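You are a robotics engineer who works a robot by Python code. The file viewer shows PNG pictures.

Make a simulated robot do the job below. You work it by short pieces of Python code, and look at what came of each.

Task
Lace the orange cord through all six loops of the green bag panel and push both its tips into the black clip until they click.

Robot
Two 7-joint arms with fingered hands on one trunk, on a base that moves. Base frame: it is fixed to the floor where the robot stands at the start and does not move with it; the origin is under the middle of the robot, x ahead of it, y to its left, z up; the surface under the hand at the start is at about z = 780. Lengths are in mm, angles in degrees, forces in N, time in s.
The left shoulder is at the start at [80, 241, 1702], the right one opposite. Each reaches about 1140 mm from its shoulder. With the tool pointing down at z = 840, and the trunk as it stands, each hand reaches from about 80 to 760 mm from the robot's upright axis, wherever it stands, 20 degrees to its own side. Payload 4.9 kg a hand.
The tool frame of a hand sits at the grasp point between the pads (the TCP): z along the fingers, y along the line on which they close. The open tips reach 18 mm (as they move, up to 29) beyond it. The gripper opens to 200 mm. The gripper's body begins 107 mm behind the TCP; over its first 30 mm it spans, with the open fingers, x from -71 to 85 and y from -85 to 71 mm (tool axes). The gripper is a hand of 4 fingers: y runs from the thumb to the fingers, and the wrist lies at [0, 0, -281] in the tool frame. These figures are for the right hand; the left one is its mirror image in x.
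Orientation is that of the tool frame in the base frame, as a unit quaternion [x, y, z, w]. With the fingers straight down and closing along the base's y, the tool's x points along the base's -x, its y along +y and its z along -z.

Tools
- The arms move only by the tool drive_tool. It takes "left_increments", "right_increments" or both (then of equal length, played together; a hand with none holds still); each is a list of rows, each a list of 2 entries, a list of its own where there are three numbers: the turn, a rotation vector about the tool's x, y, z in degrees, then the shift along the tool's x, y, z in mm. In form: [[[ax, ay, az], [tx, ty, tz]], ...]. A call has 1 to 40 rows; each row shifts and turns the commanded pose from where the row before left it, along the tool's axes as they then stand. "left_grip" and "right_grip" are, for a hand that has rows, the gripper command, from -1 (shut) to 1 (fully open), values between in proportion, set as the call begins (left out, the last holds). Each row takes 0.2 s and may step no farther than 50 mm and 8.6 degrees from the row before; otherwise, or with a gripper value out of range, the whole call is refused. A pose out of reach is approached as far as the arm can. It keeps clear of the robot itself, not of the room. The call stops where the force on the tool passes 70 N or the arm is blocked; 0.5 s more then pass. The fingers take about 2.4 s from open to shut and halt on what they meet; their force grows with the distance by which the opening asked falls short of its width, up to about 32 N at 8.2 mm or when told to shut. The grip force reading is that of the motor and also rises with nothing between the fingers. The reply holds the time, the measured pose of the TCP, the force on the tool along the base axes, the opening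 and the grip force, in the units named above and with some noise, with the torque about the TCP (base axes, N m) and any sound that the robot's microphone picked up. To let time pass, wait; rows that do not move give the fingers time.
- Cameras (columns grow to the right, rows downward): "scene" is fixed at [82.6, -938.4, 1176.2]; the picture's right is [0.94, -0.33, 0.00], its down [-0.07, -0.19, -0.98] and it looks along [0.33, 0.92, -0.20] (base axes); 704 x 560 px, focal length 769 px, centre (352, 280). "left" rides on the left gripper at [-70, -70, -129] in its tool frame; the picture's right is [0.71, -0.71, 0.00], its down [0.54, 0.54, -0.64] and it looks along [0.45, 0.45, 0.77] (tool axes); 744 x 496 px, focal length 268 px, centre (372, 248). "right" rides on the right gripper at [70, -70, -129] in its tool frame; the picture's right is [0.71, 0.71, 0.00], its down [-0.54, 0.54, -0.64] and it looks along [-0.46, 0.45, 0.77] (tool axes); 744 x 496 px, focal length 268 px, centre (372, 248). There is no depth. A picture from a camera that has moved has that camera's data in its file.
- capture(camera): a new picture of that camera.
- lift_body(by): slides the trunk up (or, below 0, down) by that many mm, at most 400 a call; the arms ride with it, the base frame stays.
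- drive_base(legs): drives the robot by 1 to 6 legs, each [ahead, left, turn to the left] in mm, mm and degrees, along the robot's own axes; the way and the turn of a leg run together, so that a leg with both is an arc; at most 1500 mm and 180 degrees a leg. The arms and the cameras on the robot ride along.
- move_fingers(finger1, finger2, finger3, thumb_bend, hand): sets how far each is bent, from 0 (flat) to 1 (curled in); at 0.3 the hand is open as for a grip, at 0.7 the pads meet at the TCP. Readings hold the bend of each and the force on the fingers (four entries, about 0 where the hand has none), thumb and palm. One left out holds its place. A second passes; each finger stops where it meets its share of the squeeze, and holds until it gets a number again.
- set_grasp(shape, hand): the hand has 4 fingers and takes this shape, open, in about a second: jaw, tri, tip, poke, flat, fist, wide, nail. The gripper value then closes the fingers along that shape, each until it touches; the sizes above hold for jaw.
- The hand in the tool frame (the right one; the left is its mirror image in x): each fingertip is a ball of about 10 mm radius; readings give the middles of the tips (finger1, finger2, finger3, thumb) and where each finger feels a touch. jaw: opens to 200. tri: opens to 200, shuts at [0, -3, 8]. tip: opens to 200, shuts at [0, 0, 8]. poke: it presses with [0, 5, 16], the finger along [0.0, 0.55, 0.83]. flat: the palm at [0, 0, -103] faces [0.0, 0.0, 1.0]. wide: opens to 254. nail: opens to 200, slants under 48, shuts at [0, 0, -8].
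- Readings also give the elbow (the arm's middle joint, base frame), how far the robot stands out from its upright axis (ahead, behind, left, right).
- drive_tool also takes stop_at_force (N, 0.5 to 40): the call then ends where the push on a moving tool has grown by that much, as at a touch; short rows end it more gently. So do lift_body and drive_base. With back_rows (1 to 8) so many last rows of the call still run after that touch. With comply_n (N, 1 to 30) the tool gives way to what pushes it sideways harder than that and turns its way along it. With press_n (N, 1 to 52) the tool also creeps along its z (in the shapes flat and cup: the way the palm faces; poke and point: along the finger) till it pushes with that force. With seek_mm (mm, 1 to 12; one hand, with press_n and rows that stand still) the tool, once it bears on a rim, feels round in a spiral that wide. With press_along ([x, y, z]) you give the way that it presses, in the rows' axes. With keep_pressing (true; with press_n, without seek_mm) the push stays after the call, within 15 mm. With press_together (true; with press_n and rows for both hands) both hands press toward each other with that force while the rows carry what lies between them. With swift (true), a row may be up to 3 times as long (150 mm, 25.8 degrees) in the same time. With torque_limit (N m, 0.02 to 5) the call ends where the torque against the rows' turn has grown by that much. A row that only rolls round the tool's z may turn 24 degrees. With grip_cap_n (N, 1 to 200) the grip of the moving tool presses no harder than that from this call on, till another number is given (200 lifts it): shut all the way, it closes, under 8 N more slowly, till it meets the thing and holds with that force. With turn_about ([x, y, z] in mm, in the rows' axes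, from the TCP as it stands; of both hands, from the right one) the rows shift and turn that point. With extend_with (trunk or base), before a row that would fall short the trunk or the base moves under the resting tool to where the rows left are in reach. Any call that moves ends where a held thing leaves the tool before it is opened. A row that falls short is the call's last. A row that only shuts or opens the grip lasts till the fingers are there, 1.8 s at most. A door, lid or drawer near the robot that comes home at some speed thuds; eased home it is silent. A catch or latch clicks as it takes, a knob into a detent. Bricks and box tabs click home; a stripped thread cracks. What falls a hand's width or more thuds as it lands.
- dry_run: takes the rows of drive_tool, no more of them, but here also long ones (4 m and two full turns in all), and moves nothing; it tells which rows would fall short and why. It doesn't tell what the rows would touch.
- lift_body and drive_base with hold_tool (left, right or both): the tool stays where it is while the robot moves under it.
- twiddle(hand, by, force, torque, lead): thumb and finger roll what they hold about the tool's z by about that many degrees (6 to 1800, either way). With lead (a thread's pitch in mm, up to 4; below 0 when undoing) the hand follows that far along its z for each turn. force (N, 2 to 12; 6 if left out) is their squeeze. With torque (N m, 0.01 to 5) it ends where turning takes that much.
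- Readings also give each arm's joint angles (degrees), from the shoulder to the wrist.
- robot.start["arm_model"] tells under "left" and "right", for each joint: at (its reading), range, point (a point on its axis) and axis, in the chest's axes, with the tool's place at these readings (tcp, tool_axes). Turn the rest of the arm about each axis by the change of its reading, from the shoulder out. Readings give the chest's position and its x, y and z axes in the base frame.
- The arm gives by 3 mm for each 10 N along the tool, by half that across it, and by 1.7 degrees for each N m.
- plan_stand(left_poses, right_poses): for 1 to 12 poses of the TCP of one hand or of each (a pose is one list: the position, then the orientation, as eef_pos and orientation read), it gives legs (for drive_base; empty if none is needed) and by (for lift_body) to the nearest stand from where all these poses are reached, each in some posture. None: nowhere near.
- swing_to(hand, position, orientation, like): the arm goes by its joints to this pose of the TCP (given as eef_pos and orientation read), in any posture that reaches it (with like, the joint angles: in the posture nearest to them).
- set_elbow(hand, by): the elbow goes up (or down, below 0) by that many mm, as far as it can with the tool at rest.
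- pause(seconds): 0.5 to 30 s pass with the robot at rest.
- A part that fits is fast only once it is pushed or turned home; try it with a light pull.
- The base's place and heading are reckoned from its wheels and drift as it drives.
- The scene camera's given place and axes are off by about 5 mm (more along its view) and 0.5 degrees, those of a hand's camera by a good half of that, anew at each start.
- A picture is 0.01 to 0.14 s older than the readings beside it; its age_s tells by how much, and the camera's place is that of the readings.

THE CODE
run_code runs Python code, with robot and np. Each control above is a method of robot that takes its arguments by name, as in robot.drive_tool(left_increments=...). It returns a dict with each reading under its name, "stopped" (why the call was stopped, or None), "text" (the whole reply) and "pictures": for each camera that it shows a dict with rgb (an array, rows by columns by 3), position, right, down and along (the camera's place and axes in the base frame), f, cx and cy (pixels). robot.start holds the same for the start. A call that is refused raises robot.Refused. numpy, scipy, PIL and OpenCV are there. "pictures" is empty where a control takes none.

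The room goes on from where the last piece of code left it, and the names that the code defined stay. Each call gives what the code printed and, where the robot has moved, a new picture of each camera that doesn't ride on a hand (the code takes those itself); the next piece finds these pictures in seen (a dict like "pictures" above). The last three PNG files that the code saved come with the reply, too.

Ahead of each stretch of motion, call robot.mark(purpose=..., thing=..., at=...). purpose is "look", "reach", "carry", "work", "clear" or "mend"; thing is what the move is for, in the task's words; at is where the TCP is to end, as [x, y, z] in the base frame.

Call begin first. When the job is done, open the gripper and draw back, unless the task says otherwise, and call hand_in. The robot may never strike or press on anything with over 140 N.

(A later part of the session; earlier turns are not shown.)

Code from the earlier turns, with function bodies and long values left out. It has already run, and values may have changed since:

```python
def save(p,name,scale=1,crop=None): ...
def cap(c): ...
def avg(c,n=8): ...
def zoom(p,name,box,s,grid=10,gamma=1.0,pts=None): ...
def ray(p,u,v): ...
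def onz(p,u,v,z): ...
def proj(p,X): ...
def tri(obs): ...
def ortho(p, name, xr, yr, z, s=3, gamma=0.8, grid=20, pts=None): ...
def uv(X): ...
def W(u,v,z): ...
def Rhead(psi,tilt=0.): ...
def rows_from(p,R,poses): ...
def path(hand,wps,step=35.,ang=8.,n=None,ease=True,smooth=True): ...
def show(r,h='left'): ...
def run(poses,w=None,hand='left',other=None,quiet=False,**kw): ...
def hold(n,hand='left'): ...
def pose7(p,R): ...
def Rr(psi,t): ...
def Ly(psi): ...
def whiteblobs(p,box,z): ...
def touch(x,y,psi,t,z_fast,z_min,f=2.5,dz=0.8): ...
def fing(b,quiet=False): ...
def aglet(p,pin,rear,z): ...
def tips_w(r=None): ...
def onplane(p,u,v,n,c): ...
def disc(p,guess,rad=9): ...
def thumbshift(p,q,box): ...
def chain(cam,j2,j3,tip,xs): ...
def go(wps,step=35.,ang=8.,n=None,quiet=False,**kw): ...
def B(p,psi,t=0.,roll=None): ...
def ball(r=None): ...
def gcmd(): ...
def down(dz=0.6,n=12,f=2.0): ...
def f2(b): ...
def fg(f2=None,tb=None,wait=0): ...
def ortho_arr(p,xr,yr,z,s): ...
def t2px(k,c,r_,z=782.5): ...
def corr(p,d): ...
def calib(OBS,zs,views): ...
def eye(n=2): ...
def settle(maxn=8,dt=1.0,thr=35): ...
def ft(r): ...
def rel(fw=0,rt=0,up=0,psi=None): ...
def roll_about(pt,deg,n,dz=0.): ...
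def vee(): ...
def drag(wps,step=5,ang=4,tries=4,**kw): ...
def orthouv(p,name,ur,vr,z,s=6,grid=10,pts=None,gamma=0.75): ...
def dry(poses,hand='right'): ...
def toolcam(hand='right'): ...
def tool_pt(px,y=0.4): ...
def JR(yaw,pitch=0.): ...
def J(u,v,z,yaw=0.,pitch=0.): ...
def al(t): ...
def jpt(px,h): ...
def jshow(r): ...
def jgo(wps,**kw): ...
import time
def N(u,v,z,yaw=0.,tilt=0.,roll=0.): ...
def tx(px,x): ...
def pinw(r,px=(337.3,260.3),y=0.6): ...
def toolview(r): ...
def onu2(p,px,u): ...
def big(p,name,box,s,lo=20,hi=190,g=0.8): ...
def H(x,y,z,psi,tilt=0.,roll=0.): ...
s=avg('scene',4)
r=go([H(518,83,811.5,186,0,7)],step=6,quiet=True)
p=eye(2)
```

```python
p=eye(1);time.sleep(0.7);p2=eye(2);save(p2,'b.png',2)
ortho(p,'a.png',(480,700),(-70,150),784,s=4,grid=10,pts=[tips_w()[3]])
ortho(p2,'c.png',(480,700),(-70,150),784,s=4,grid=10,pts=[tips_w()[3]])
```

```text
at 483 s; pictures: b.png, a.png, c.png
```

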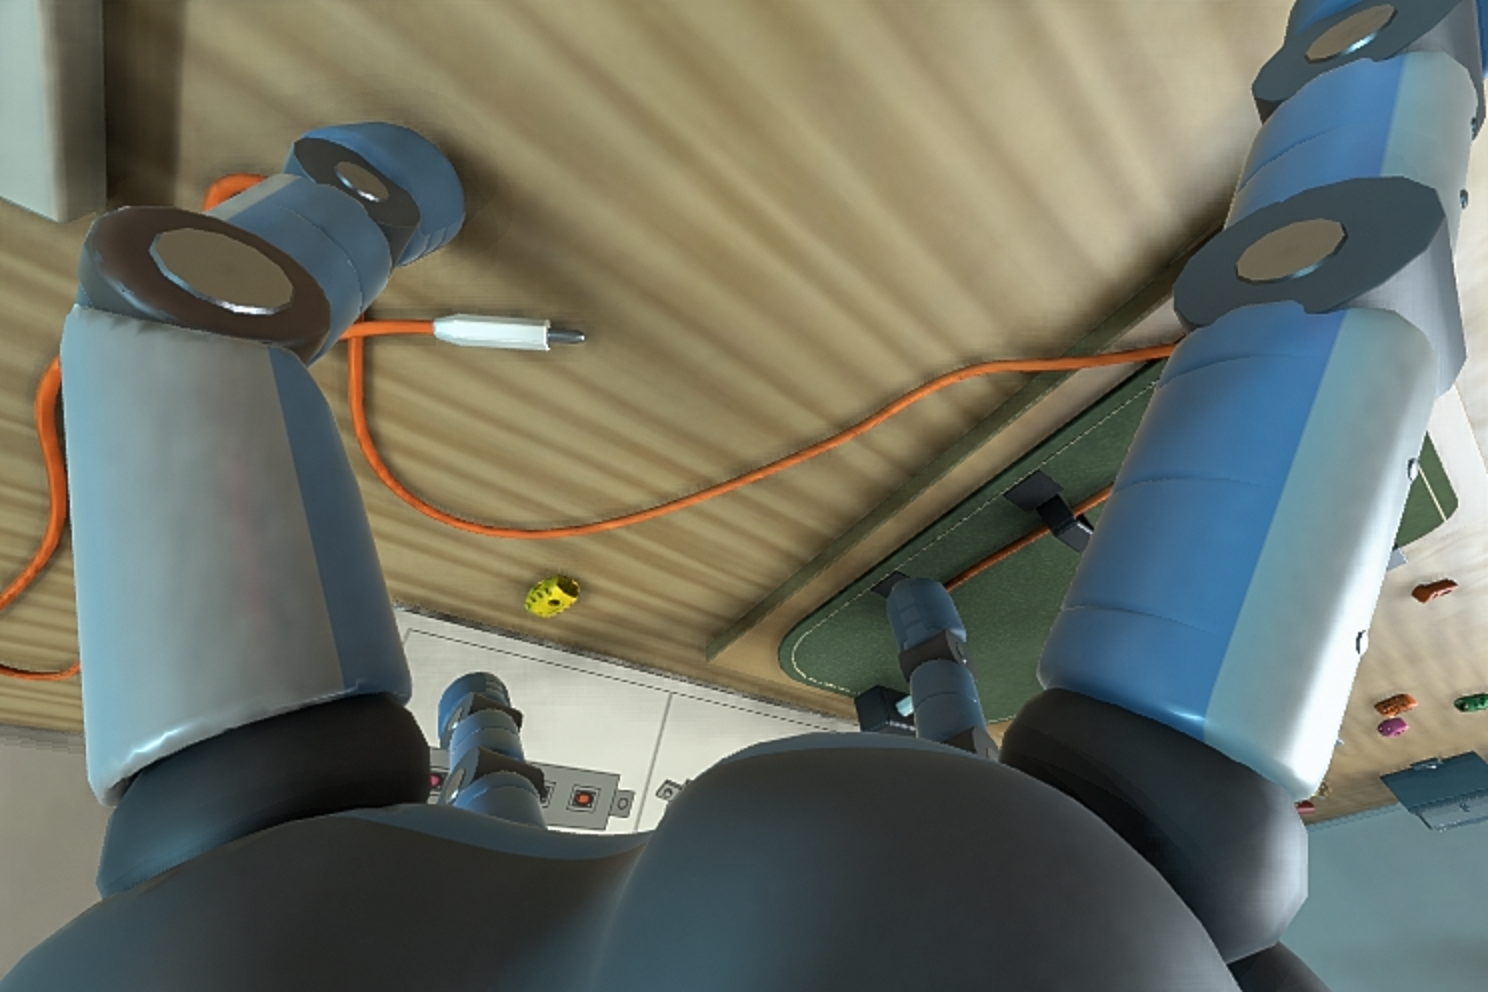

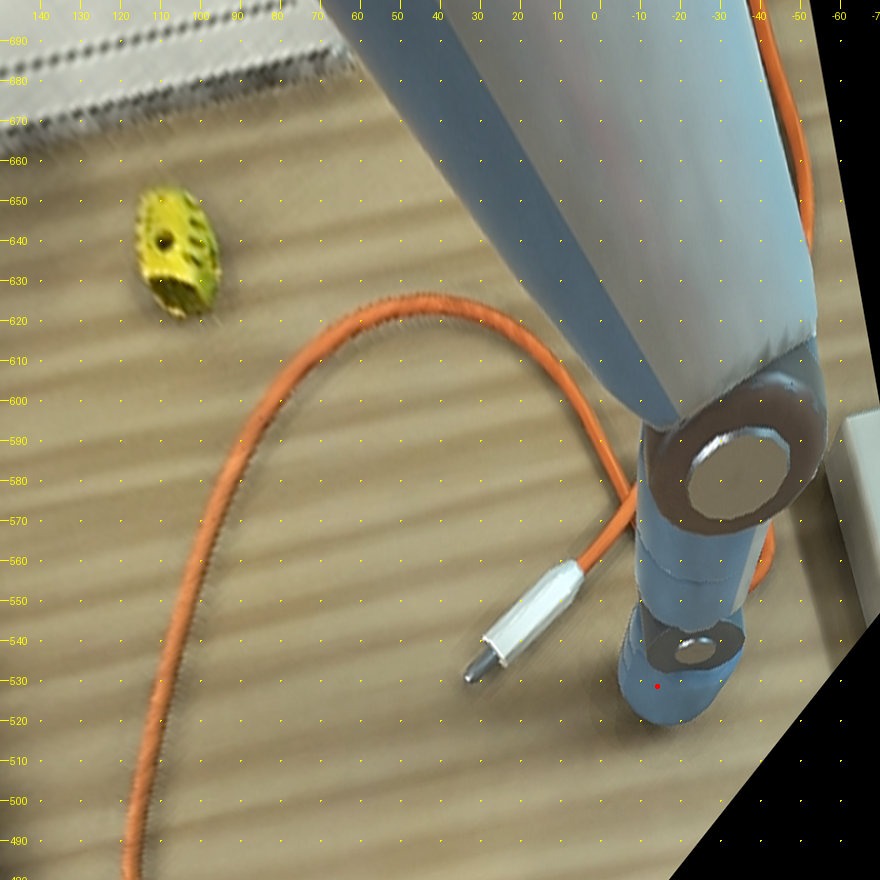

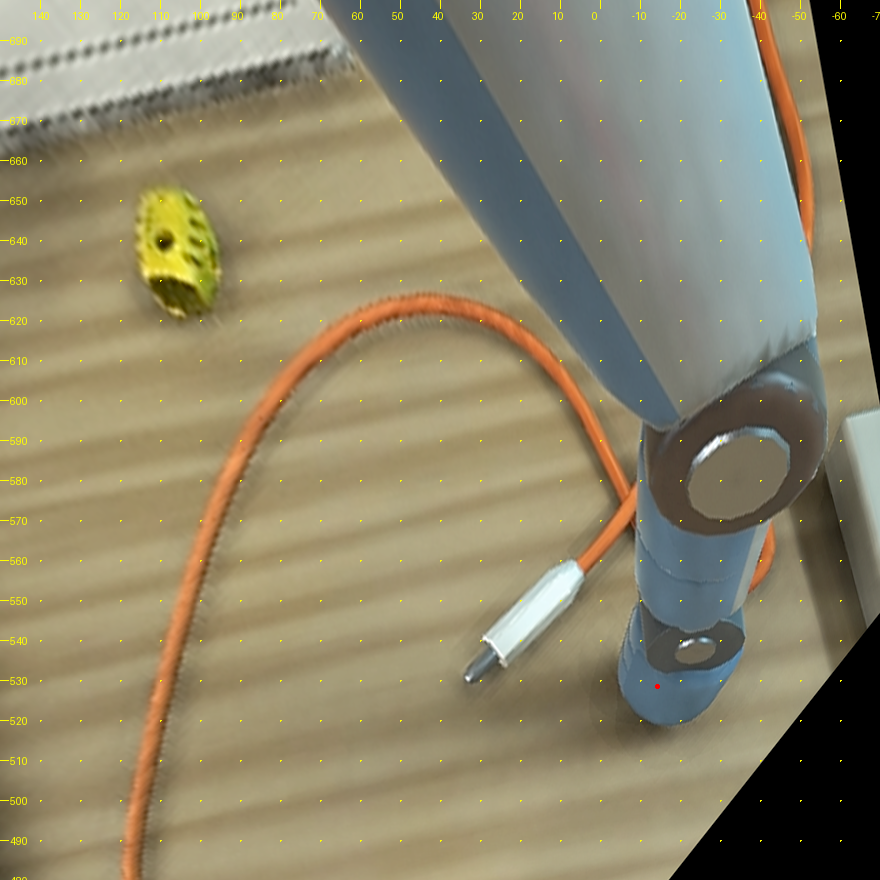

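```python
s=avg('scene',3);print('buckle',onz(s,555,421,785),onz(s,575,427,785),onz(s,585,406,790),onz(s,606,415,787))
a,b=aglet(p2,(292.3,168.6),(217,163.3),784)
robot.mark(purpose='reach',thing='second tip of the orange cord',at=[551,12.4,784])
r=go([H(520,78,835,183,0,5),H(540,35,842,155,0,1),H(550,13.5,825,136,0,0),H(551,12.4,793,135.5,0,0)],step=11,ang=5,w=18)
p=eye(2)
ortho(p,'a.png',(500,610),(-40,70),784,s=8,grid=10,pts=[r['right_eef_pos']]);save(p,'b.png',2)
```

```text
buckle [ 661.5 -112.1  785. ] [ 674.3 -138.6  785. ] [725.2 -89.3 790. ] [ 736.3 -120.9  787. ]
pin [529.9  33.7 784. ] rear [557.7   5.2 784. ] len 39.8 head 134.4 uv [  41.1 -254.4  784. ] [  61.1 -288.8  784. ]
t 486.5 stopped None pos [549.8, 9.9, 793.5] uv [  54.6 -282.3  793.5] head 135.4 z [   0.2   -0.1 -100. ]
  F [0.8, -0.2, -0.2] T [-0.05, 0.03, 0.04] w 18.3 gf 0.1 ff [0.0, 0.0, 0.0, 0.1, 0.0, 0.0]
  tips [[144.7, 0.4, -11.7], [0.1, 18.8, -8.7], [-144.4, -0.2, -12.6], [-0.2, -19.4, -7.9]] q [23.5, 0.5, 12.3, 69.5, -0.1, -69.7, -52.8]
  | right joints allow a turn about the tool's z of: [220.0, -120.0]
  ball [549.8   9.9 793.5] uv [  54.6 -282.3  793.5] bend [0.0, 0.72, 0.0, 0.61]
at 486 s; pictures: scene, a.png, b.png
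```

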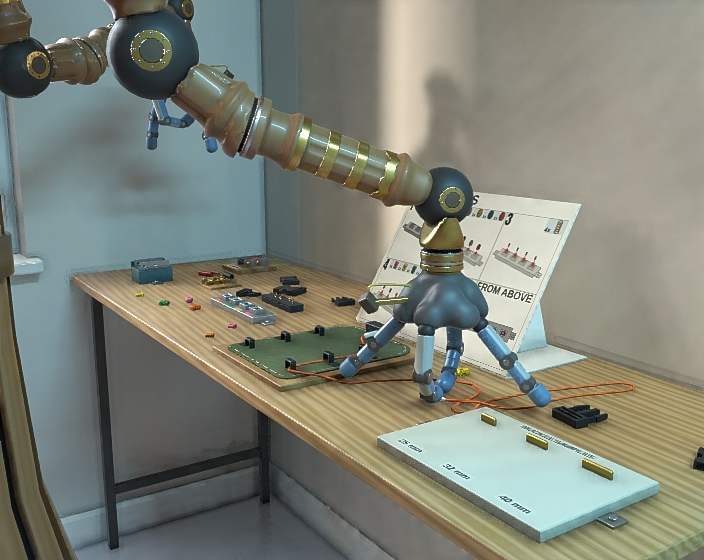

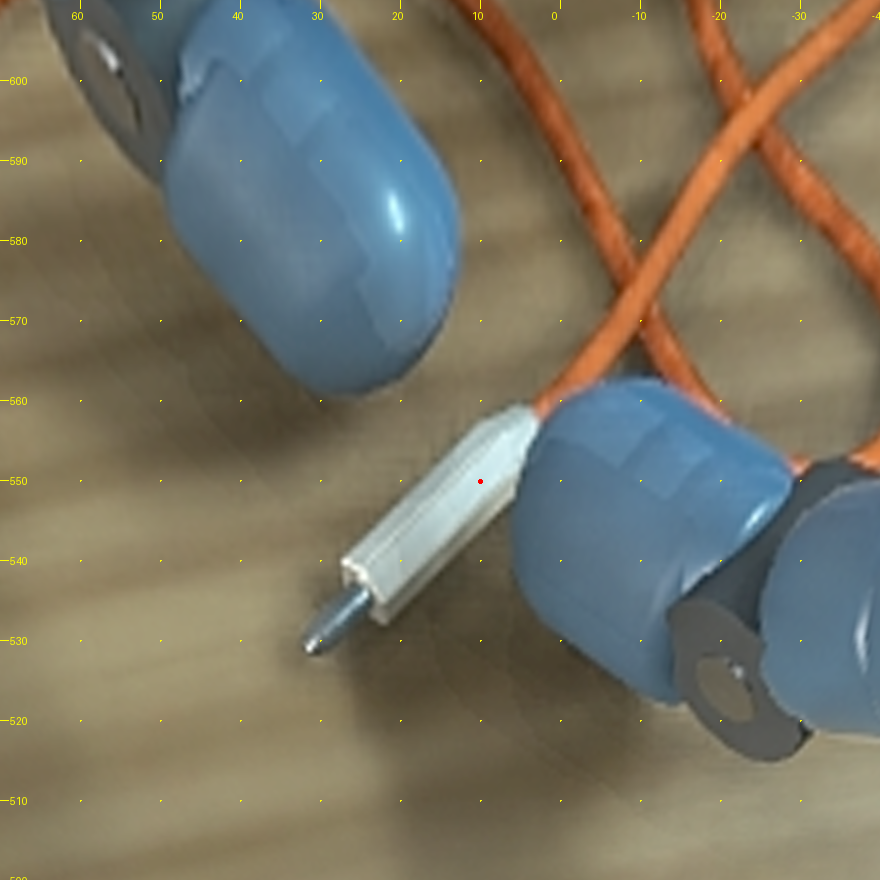

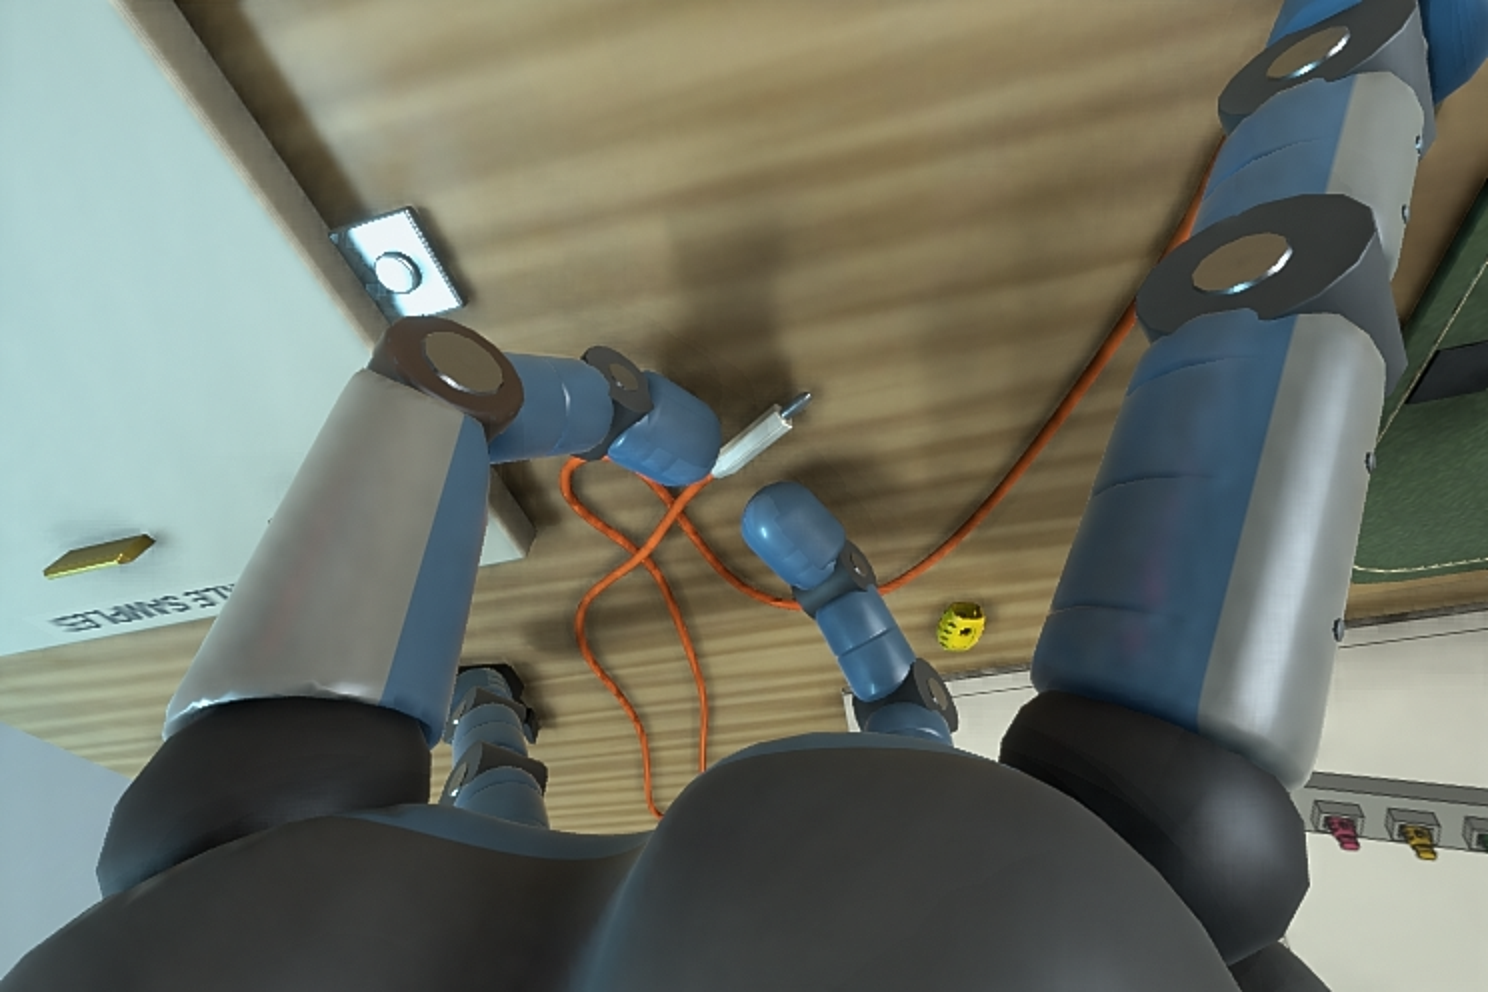

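```python
r=go([H(551,12.6,782.3,135.5,0,0)],step=3,stop_at_force=3)
r=run(hold(3,'right'),hand='right',w=0,grip_cap_n=5)
p=eye(2);zoom(p,'a.png',(300,160,440,290),7,gamma=0.75)
```

```text
t 487.7 stopped None pos [549.3, 12.1, 781.8] uv [  54.7 -280.1  781.8] head 135.3 z [   0.2   -0.1 -100. ]
  F [-0.5, 0.5, 0.2] T [0.01, 0.03, -0.03] w 18.3 gf 0.0 ff [0.0, 0.1, 0.0, 0.0, 0.0, 0.0]
  tips [[143.7, 0.0, -11.0], [0.1, 18.8, -8.7], [-144.4, -0.2, -12.6], [-0.2, -19.4, -7.9]] q [23.6, 1.2, 12.4, 67.0, -0.2, -68.0, -53.0]
  | right joints allow a turn about the tool's z of: [220.0, -120.0]
  ball [549.3  12.1 781.8] uv [  54.7 -280.1  781.8] bend [0.0, 0.72, 0.0, 0.61]
t 489.6 stopped None pos [550.7, 11.4, 784.8] uv [  55.9 -281.1  784.8] head 135.6 z [   0.2   -0.1 -100. ]
  F [-1.1, 0.4, 5.1] T [0.1, 0.07, -0.02] w 0.2 gf 5.0 ff [3.2, 4.6, 2.4, 0.0, 4.7, 0.0]
  tips [[133.0, 0.8, -3.3], [0.2, 8.5, -8.5], [-135.0, -0.3, -3.6], [-0.5, -8.9, -8.0]] q [23.6, 1.3, 12.4, 67.2, -0.2, -68.3, -53.0]
  | right_touch: [[132.8, 0.1, 4.6], [0.0, 2.2, -2.6], [-135.0, 0.8, 4.4], [0.4, -2.9, -2.2]]
  | right joints allow a turn about the tool's z of: [220.0, -120.0]
at 490 s; pictures: scene, a.png
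```

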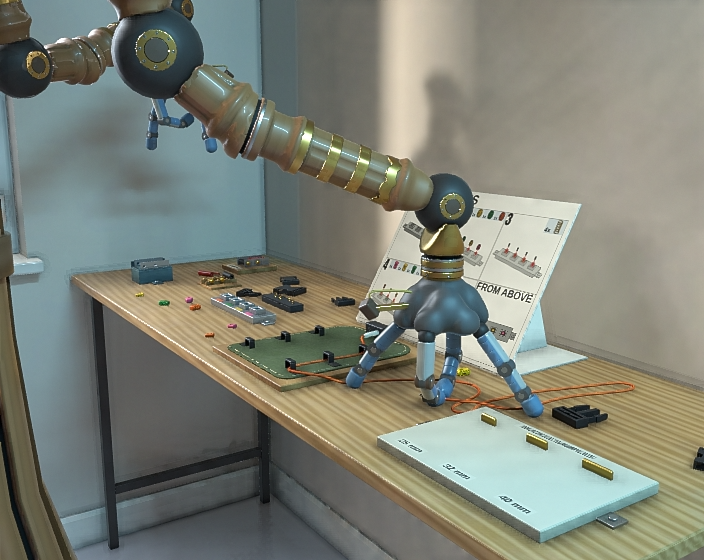

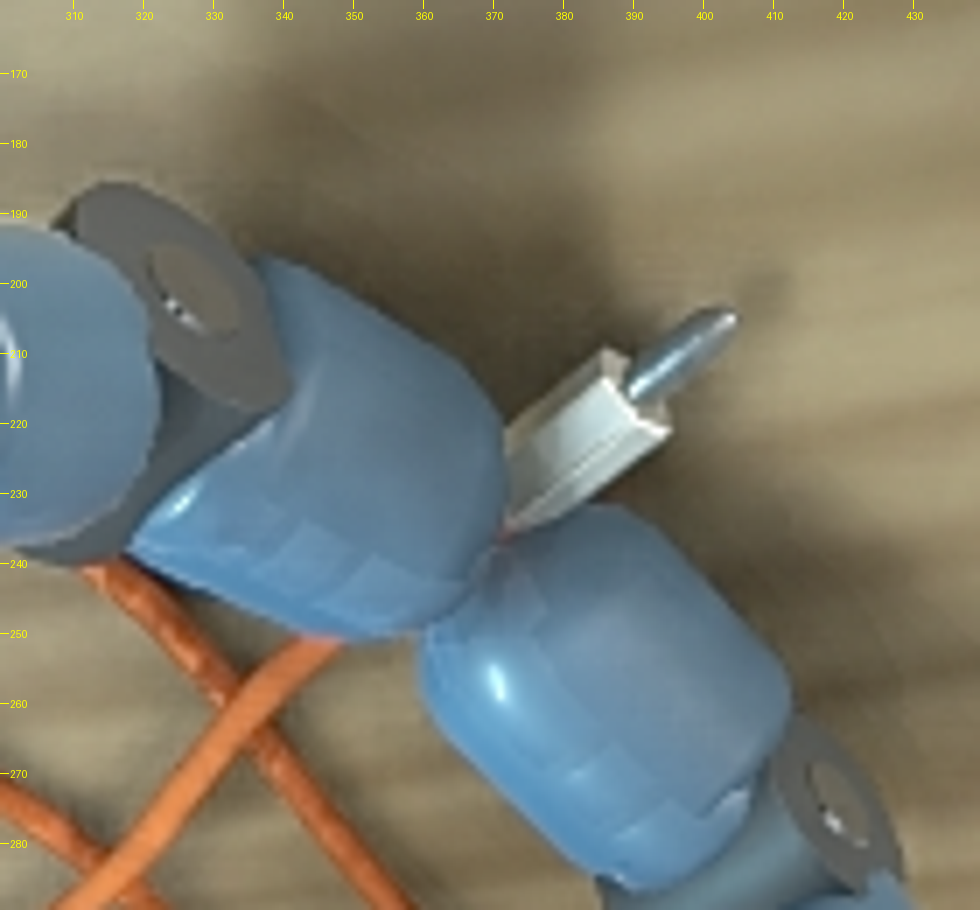

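```python
def F(u,v,z,yaw=0.,tilt=0.,roll=0.):
    w=W(u,v,z);return H(w[0],w[1],z,14.2+yaw,tilt,roll)
wpsB=[H(550.5,12,800,135.5),H(545,17,819,137),F(-40,-215,819,135),F(-112,-155,819,118),F(-130,-80,819,95),F(-132,10,821,85,2),F(-130,55,825,50,4),F(-122,70,822,8,5)]
psB=path('right',wpsB,20,7);print(len(psB));dry(psB)
dry(path('right',wpsB+[F(-110,71,797,0,5),F(-85,71,797,-3,5)],40,20))
```

```text
33
every row is in reach
right fingertips at the last pose, as now bent (base frame): [[414.0, 357.0, 838.0], [294.0, 298.0, 830.0], [167.0, 255.0, 814.0], [288.0, 314.0, 830.0]]
every row is in reach
right fingertips at the last pose, as now bent (base frame): [[457.0, 343.0, 813.0], [329.0, 308.0, 805.0], [196.0, 290.0, 789.0], [325.0, 325.0, 805.0]]
at 490 s; pictures: scene
```

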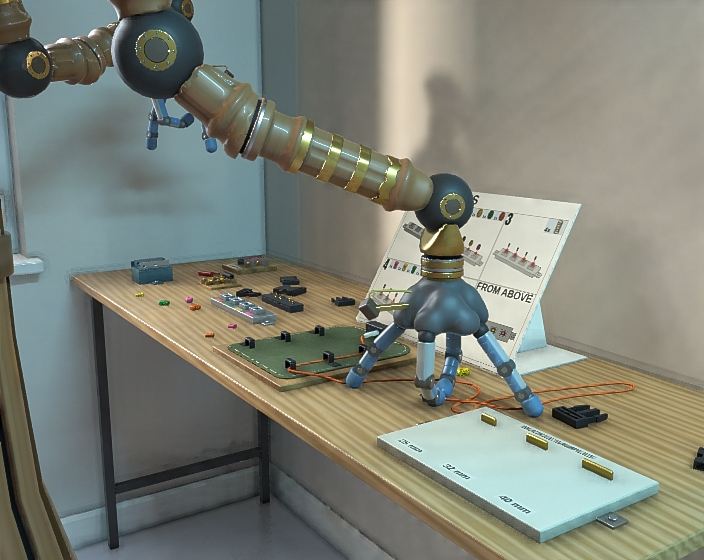

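```python
robot.mark(purpose='carry',thing='second tip of the orange cord',at=W(-122,70,822).tolist())
r=go(wpsB[:2],step=9,quiet=True);ft(r)
r=go(wpsB[2:5],step=18,ang=7,grip_cap_n=7)
p=eye(2);save(p,'a.png',2)
s=avg('scene',3);zoom(s,'c.png',(200,300,660,450),3,gamma=0.9,grid=20)
```

```text
ball [545.7  15.3 819.3] uv [  52.  -276.1  819.3] bend [0.23, 0.74, 0.23, 0.65]
491.2 None nail [0.23, 0.74, 0.23, 0.65] [[119.8, 0.2, 3.9], [-0.9, 9.5, -7.0], [-120.6, 0.3, 3.5], [-0.5, -8.9, -8.0]] [0.0, 4.9, 0.1, 0.0, 5.0, 0.0] 0.2
t 495.7 stopped None pos [321.6, 159.2, 820.0] uv [-130.   -81.6  820. ] head 109.7 z [  -0.6    0.2 -100. ]
  F [-0.8, -0.8, -0.4] T [0.01, 0.0, 0.0] w 0.2 gf 7.0 ff [0.0, 5.9, 0.0, 0.0, 5.5, 0.1]
  tips [[115.9, 0.1, 6.1], [-0.9, 9.5, -7.0], [-117.0, -0.6, 5.3], [-0.5, -8.9, -8.0]] q [13.1, -26.5, -5.3, 95.9, -2.3, -69.6, 1.1]
  | right_touch: [-, [-0.8, 2.6, -2.1], -, [0.2, -2.1, -1.9]]
  | right joints allow a turn about the tool's z of: [0.0, -250.0]
  ball [321.6 159.2 820. ] uv [-130.   -81.6  820. ] bend [0.26, 0.74, 0.25, 0.65]
at 496 s; pictures: scene, a.png, c.png
```

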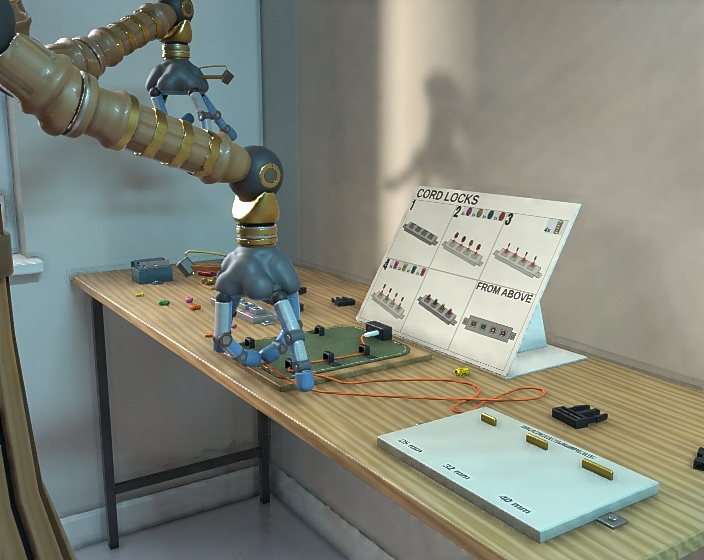

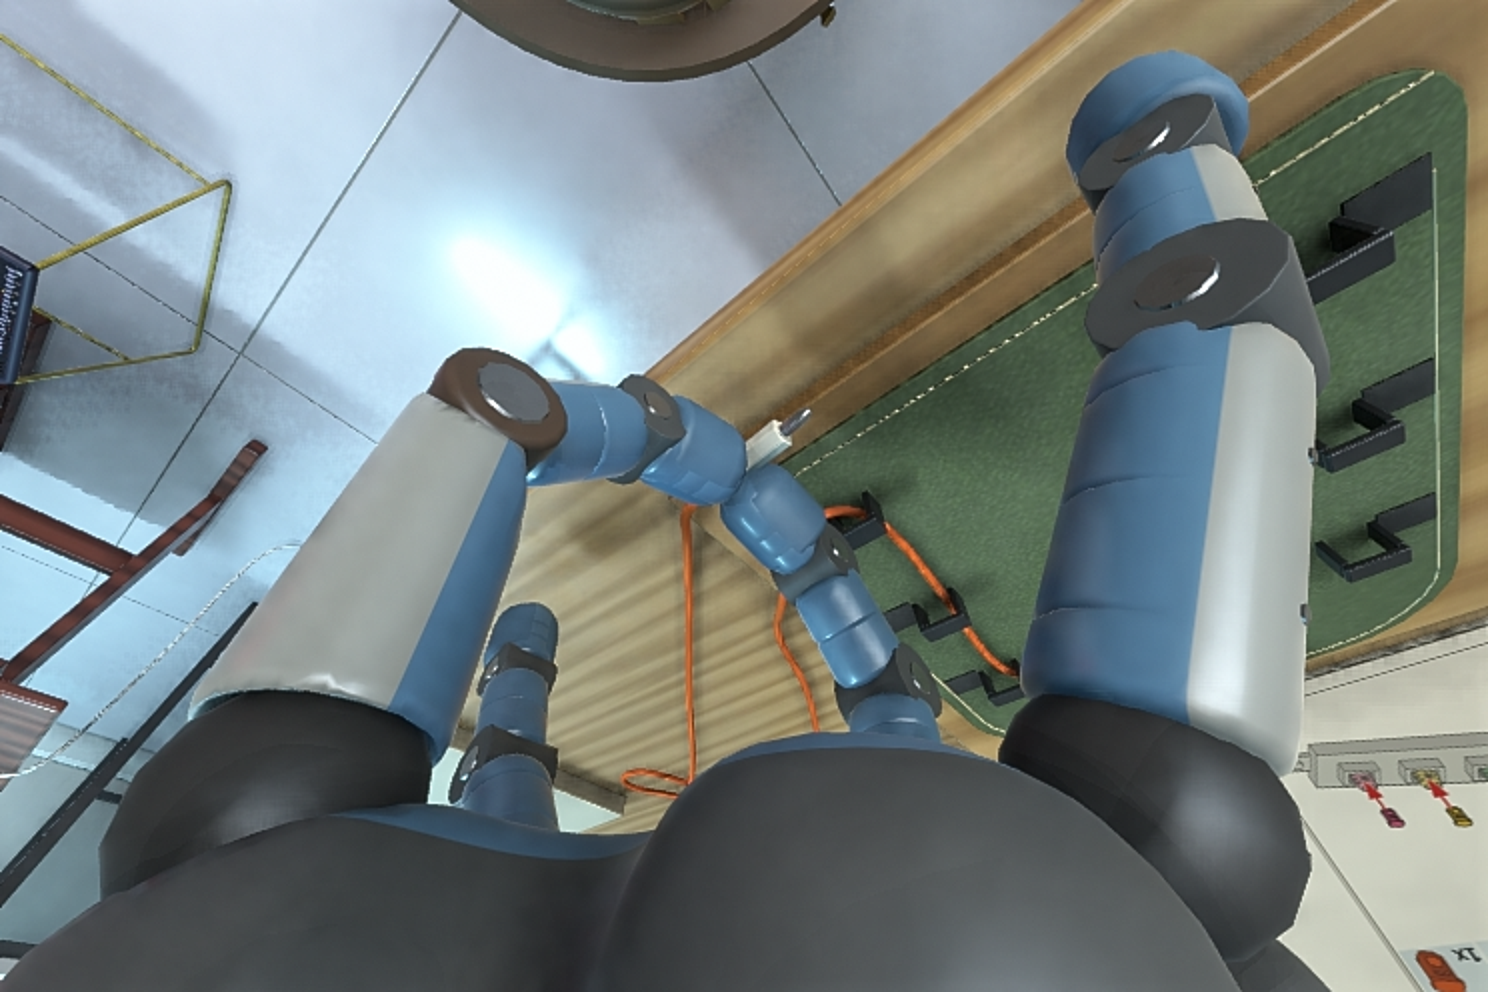

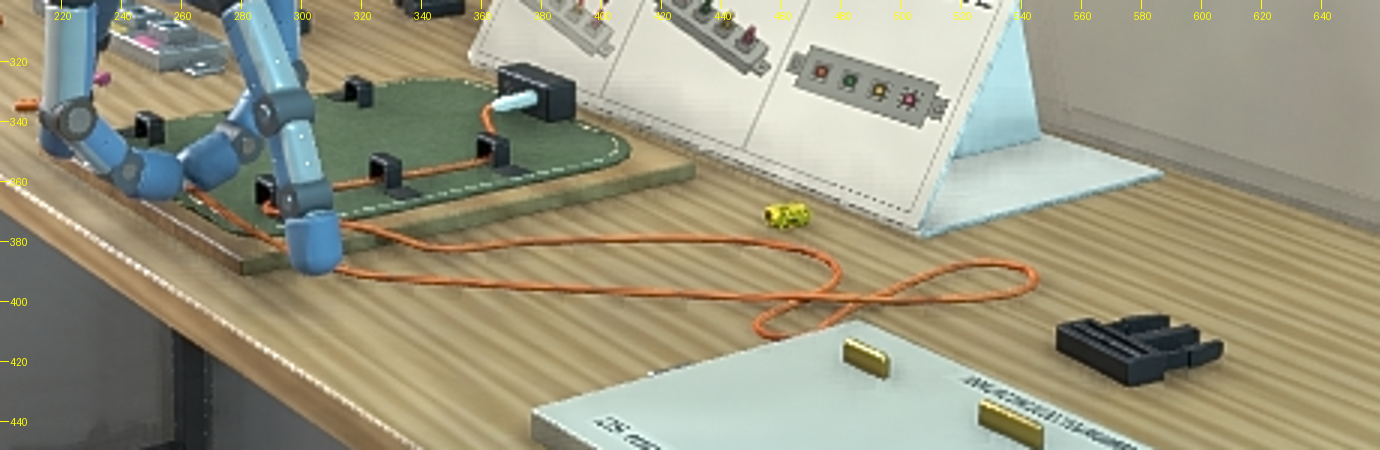

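```python
r=go([F(-135,-20,816,90,1),F(-135,30,818,75,2),F(-132,60,825,45,4),F(-120,70,818,5,5)],step=16,ang=7)
p=eye(3);save(p,'a.png',2)
s=avg('scene',3);zoom(s,'c.png',(150,280,610,450),3,gamma=0.9,grid=20)
orthouv(p,'b.png',(-140,0),(10,140),806.5,s=7)
```

```text
t 499.6 stopped None pos [293.5, 308.1, 818.6] uv [-120.7   69.6  818.6] head 19.6 z [  8.3   2.4 -99.6]
  F [-0.1, 0.8, -0.2] T [-0.01, 0.02, 0.02] w 0.2 gf 7.0 ff [0.0, 6.8, 0.0, 0.0, 6.8, 0.0]
  tips [[115.2, 0.1, 6.3], [-0.9, 9.5, -7.0], [-116.5, 0.0, 5.2], [0.6, -7.7, -7.7]] q [9.5, -22.1, -23.1, 90.8, -11.3, -66.0, 114.7]
  | right_touch: [-, [0.0, 3.3, -2.2], -, [0.2, -2.2, -2.2]]
  | right joints allow a turn about the tool's z of: [0.0, -340.0]
  ball [293.5 308.1 818.6] uv [-120.7   69.6  818.6] bend [0.26, 0.74, 0.26, 0.65]
at 500 s; pictures: scene, a.png, c.png, b.png
```

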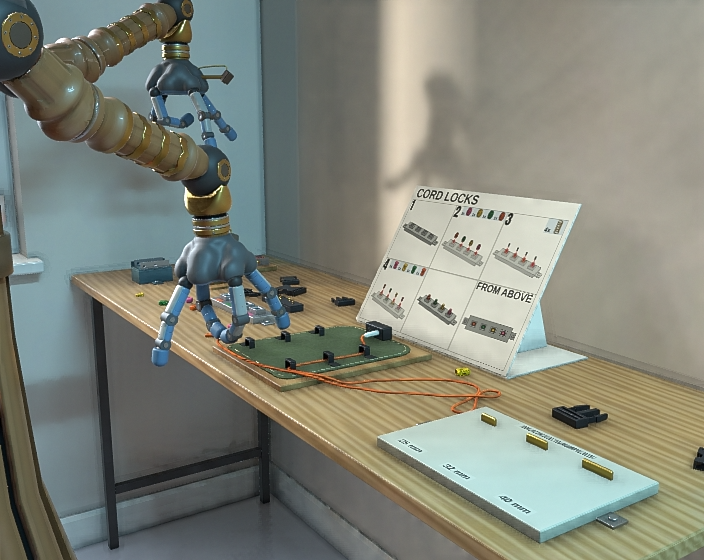

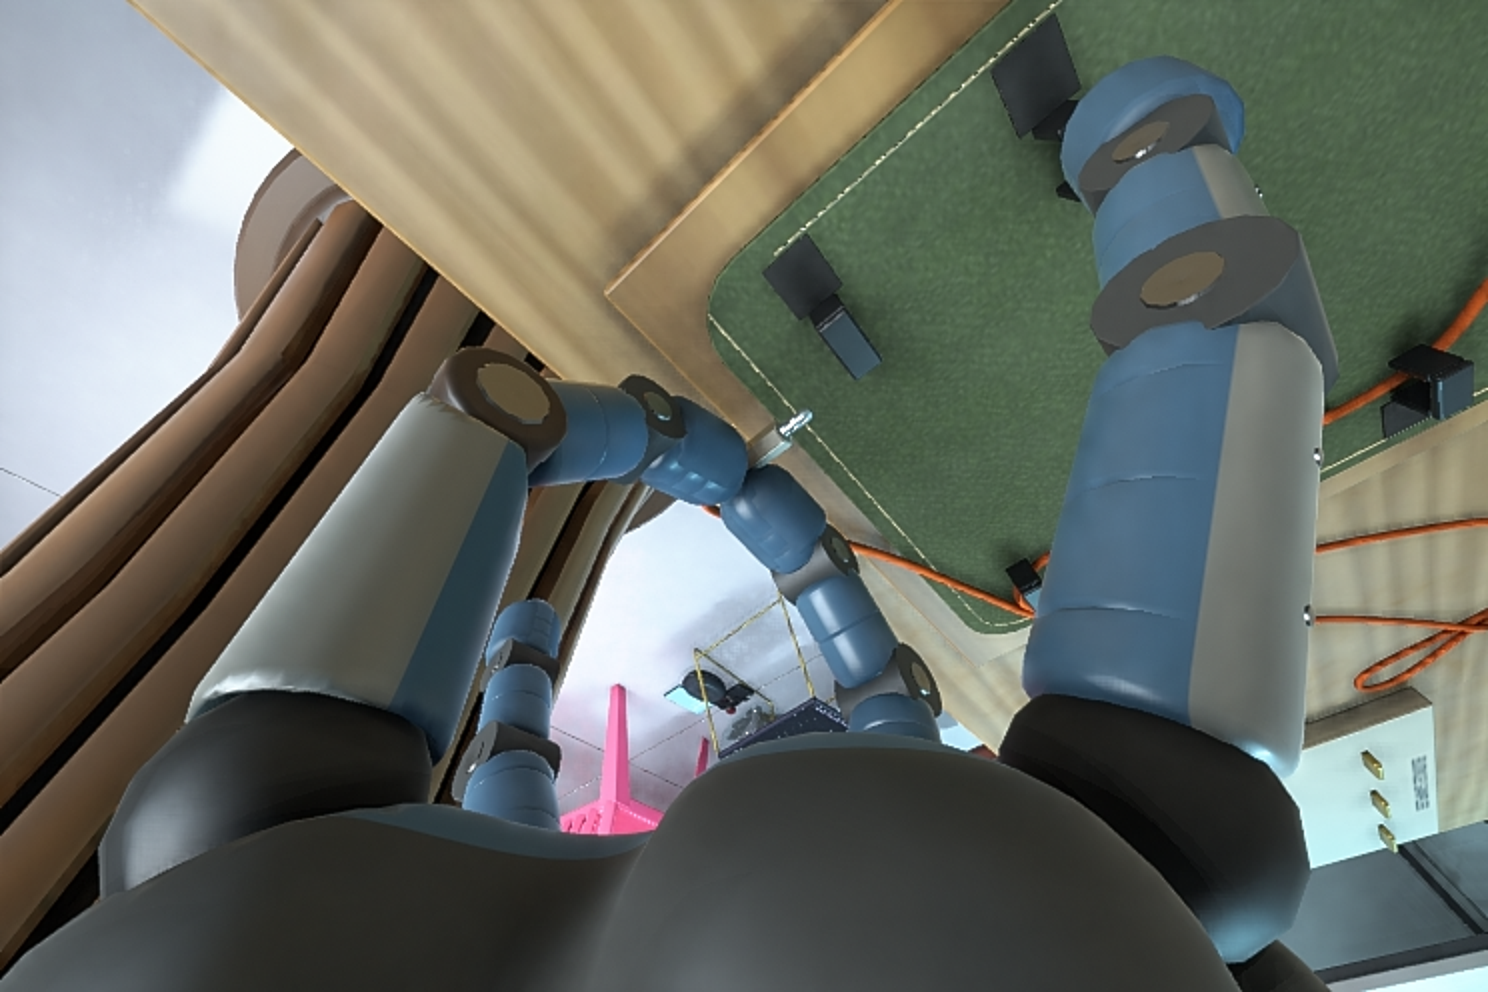

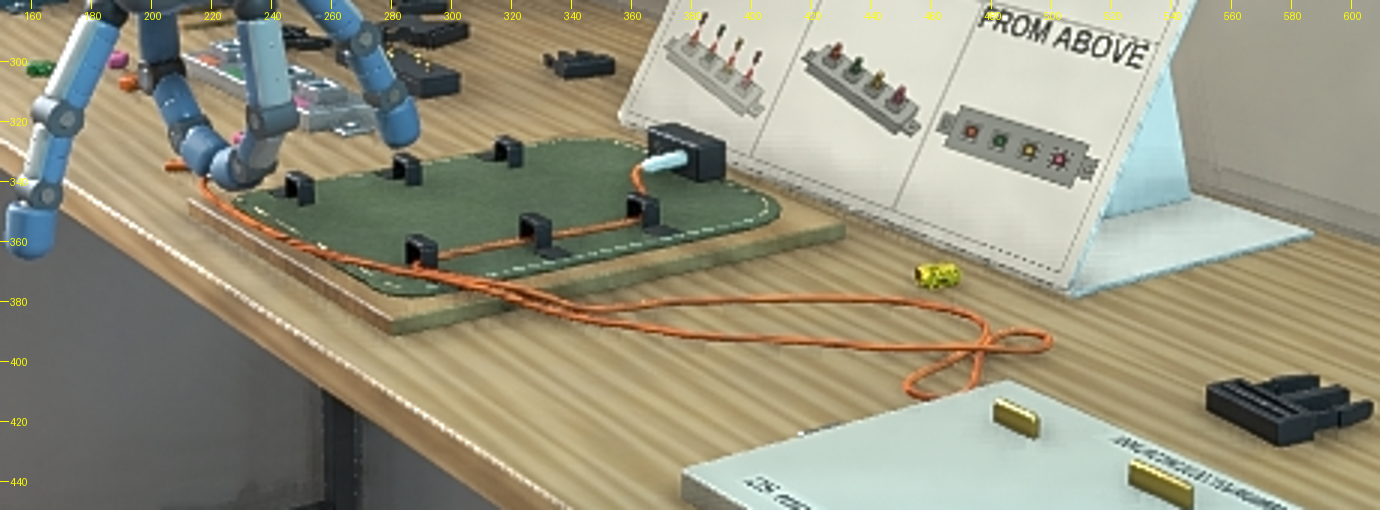

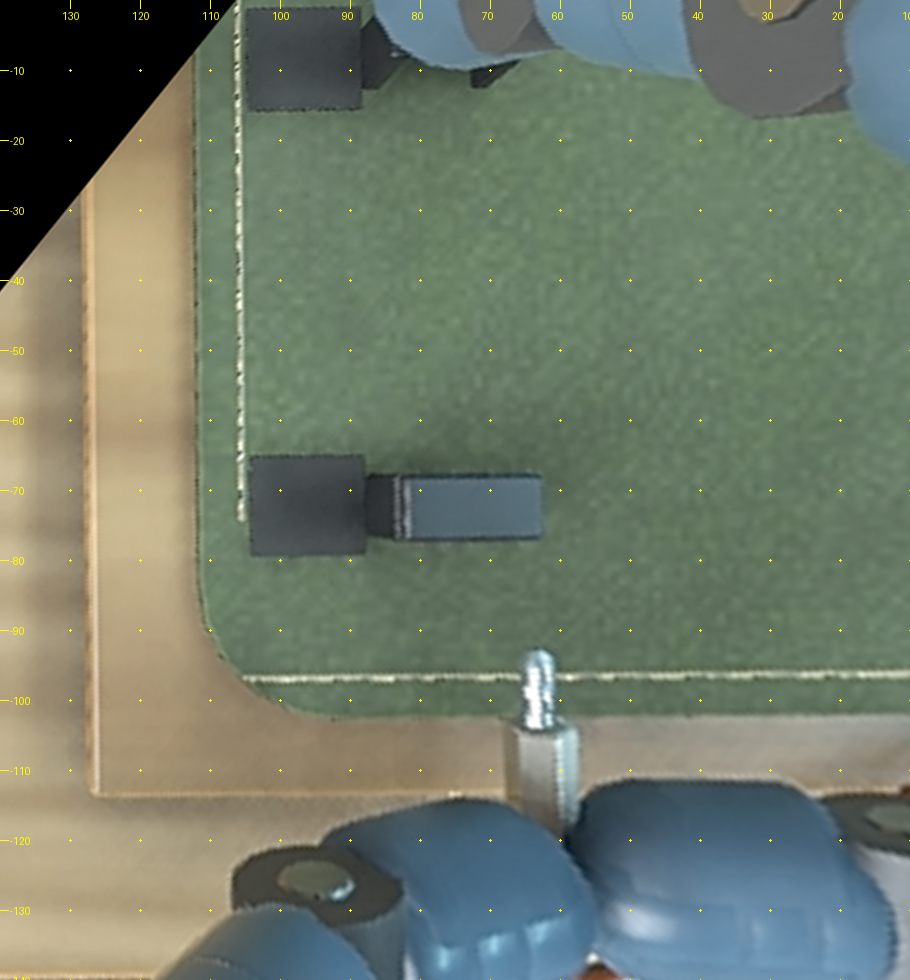

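```python
zoom(p,'c.png',(350,185,430,255),12,gamma=0.75,grid=5)
robot.mark(purpose='carry',thing='second tip to the first left loop',at=W(-109,73,797.5).tolist())
r=go([F(-111,72.5,812,1,5),F(-109.5,73,798,-1,5)],step=6,ang=3,w=0,grip_cap_n=3.5)
p=eye(3);zoom(p,'a.png',(340,150,460,260),9,gamma=0.65,grid=10)
orthouv(p,'b.png',(-120,-40),(30,115),806.5,s=10)
```

```text
t 501.2 stopped None pos [303.8, 312.7, 798.3] uv [-109.6   71.6  798.3] head 13.8 z [  8.3   1.6 -99.6]
  F [1.0, -0.3, -0.1] T [0.03, 0.0, -0.02] w 0.2 gf 4.0 ff [0.0, 3.9, 0.0, 0.0, 3.6, 0.1]
  tips [[126.6, -0.5, -0.4], [0.0, 9.1, -6.9], [-128.0, 0.3, 0.0], [-0.3, -8.9, -8.5]] q [11.7, -19.6, -25.2, 86.1, -11.8, -64.3, 121.3]
  | right_touch: [-, [0.1, 2.4, -2.2], -, [-0.3, -2.6, 1.7]]
  | right joints allow a turn about the tool's z of: [0.0, -340.0]
  ball [303.8 312.7 798.3] uv [-109.6   71.6  798.3] bend [0.18, 0.74, 0.18, 0.65]
at 501 s; pictures: scene, c.png, a.png, b.png
```

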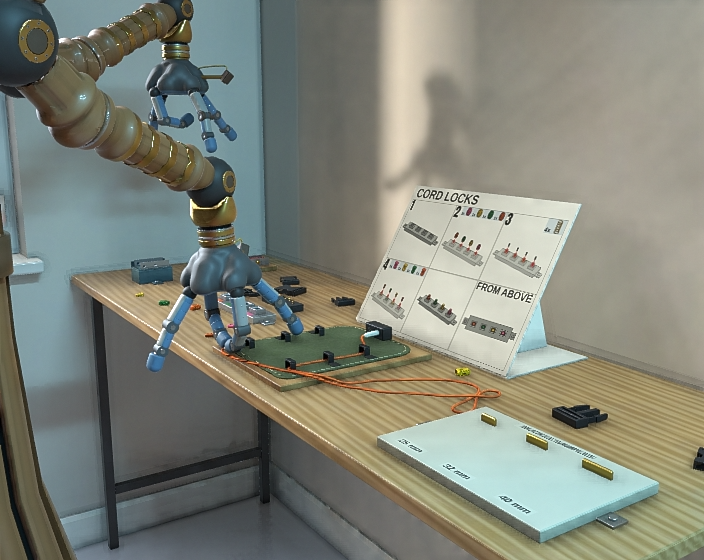

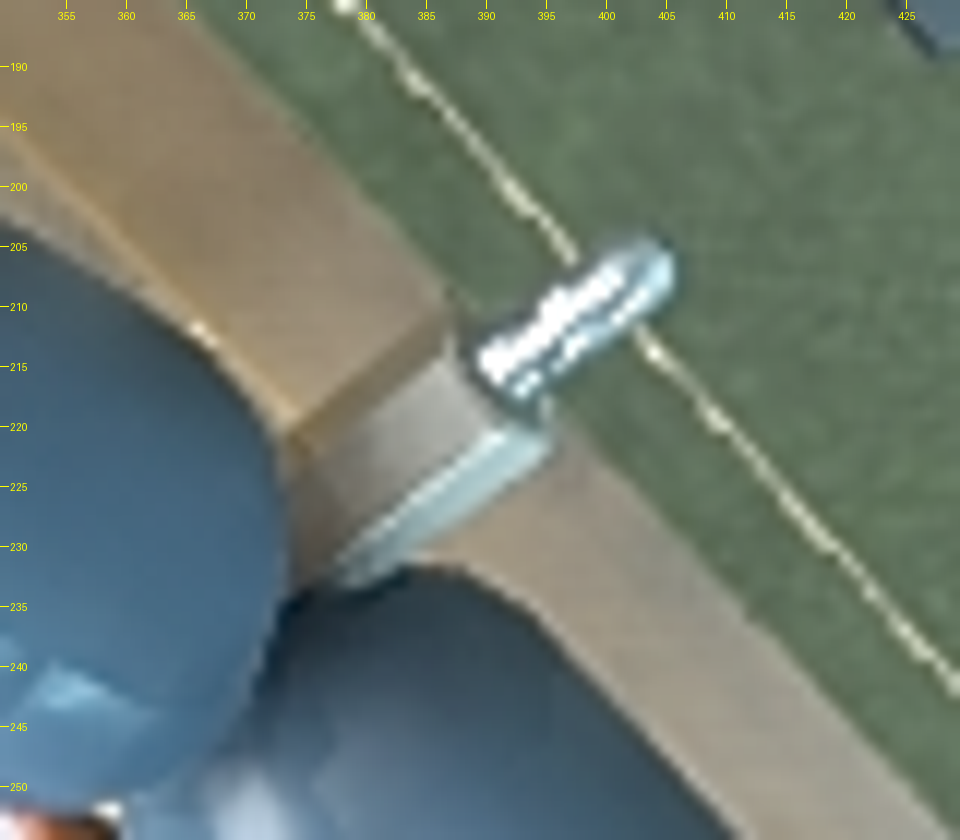

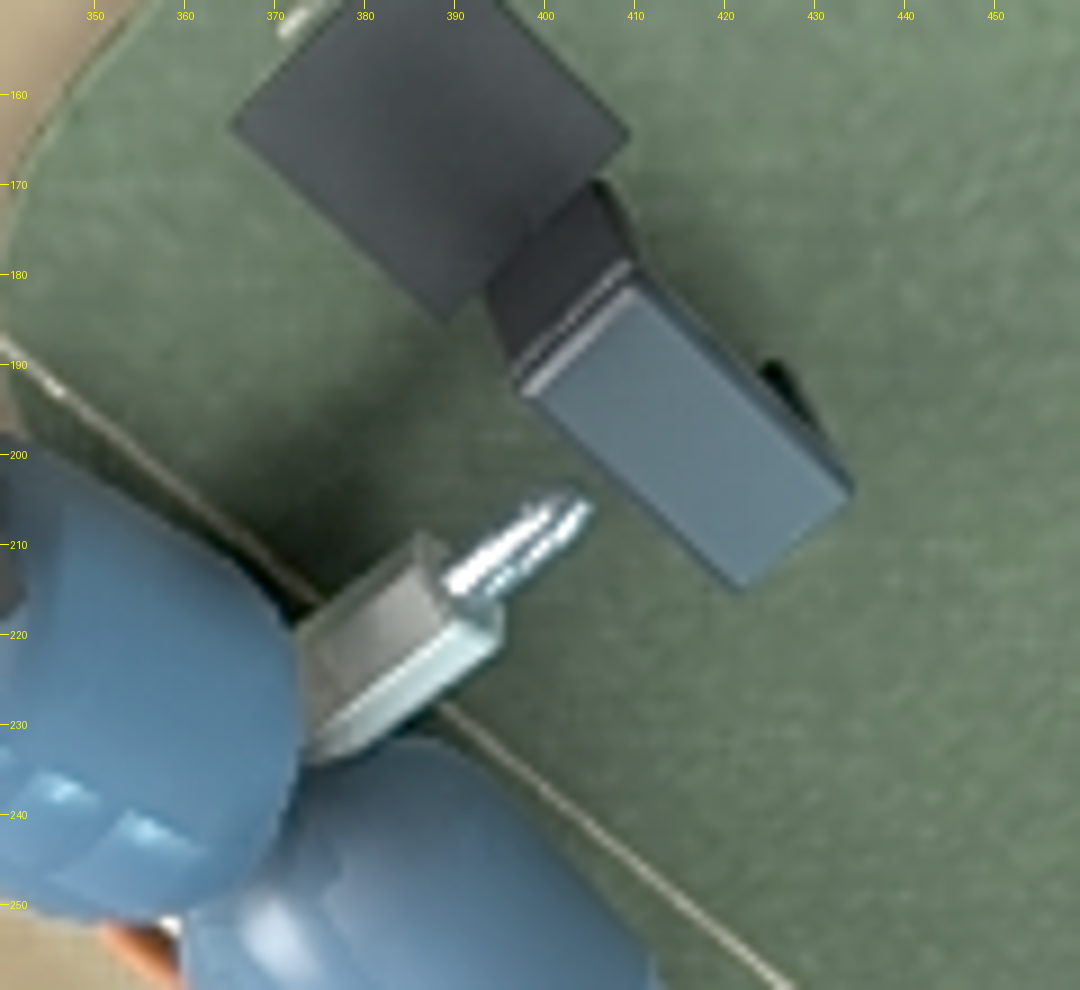

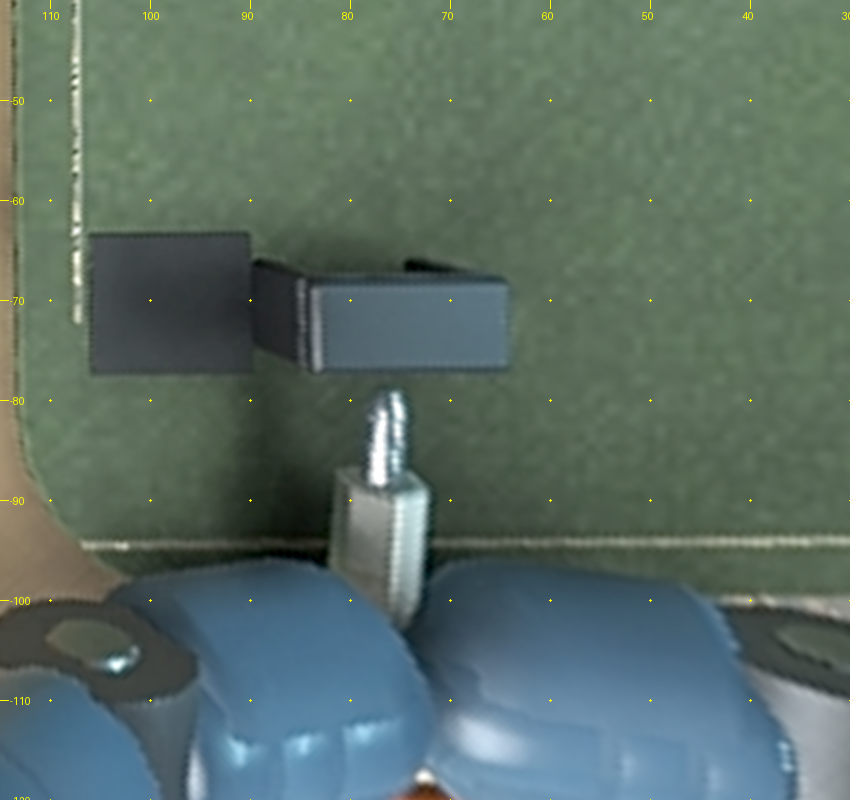

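```python
robot.mark(purpose='work',thing='second tip through the first left loop',at=W(-88,75,797).tolist())
r=go([F(-106,75.2,797,-1,5),F(-88,75.2,796.8,-1,4.5)],step=4,ang=3,stop_at_force=3.5)
p=eye(3);zoom(p,'a.png',(340,150,460,260),9,gamma=0.65,grid=10)
orthouv(p,'b.png',(-120,-40),(30,115),797,s=10)
```

```text
t 503.4 stopped None pos [322.3, 320.9, 797.1] uv [-89.6  75.  797.1] head 13.2 z [  7.5   1.5 -99.7]
  F [0.7, 0.6, 1.1] T [0.0, 0.0, 0.0] w 0.2 gf 3.4 ff [0.1, 3.5, 0.0, 0.0, 3.8, 0.0]
  tips [[127.5, 0.2, 0.3], [0.0, 8.7, -7.9], [-129.5, 1.5, 0.3], [0.7, -7.6, -9.0]] q [12.3, -16.8, -25.9, 84.0, -10.4, -65.1, 121.4]
  | right_touch: [-, [0.9, 2.9, -2.6], -, [0.3, -4.1, 0.9]]
  | right joints allow a turn about the tool's z of: [20.0, -330.0]
  ball [322.3 320.9 797.1] uv [-89.6  75.  797.1] bend [0.18, 0.75, 0.17, 0.65]
at 503 s; pictures: scene, a.png, b.png
```

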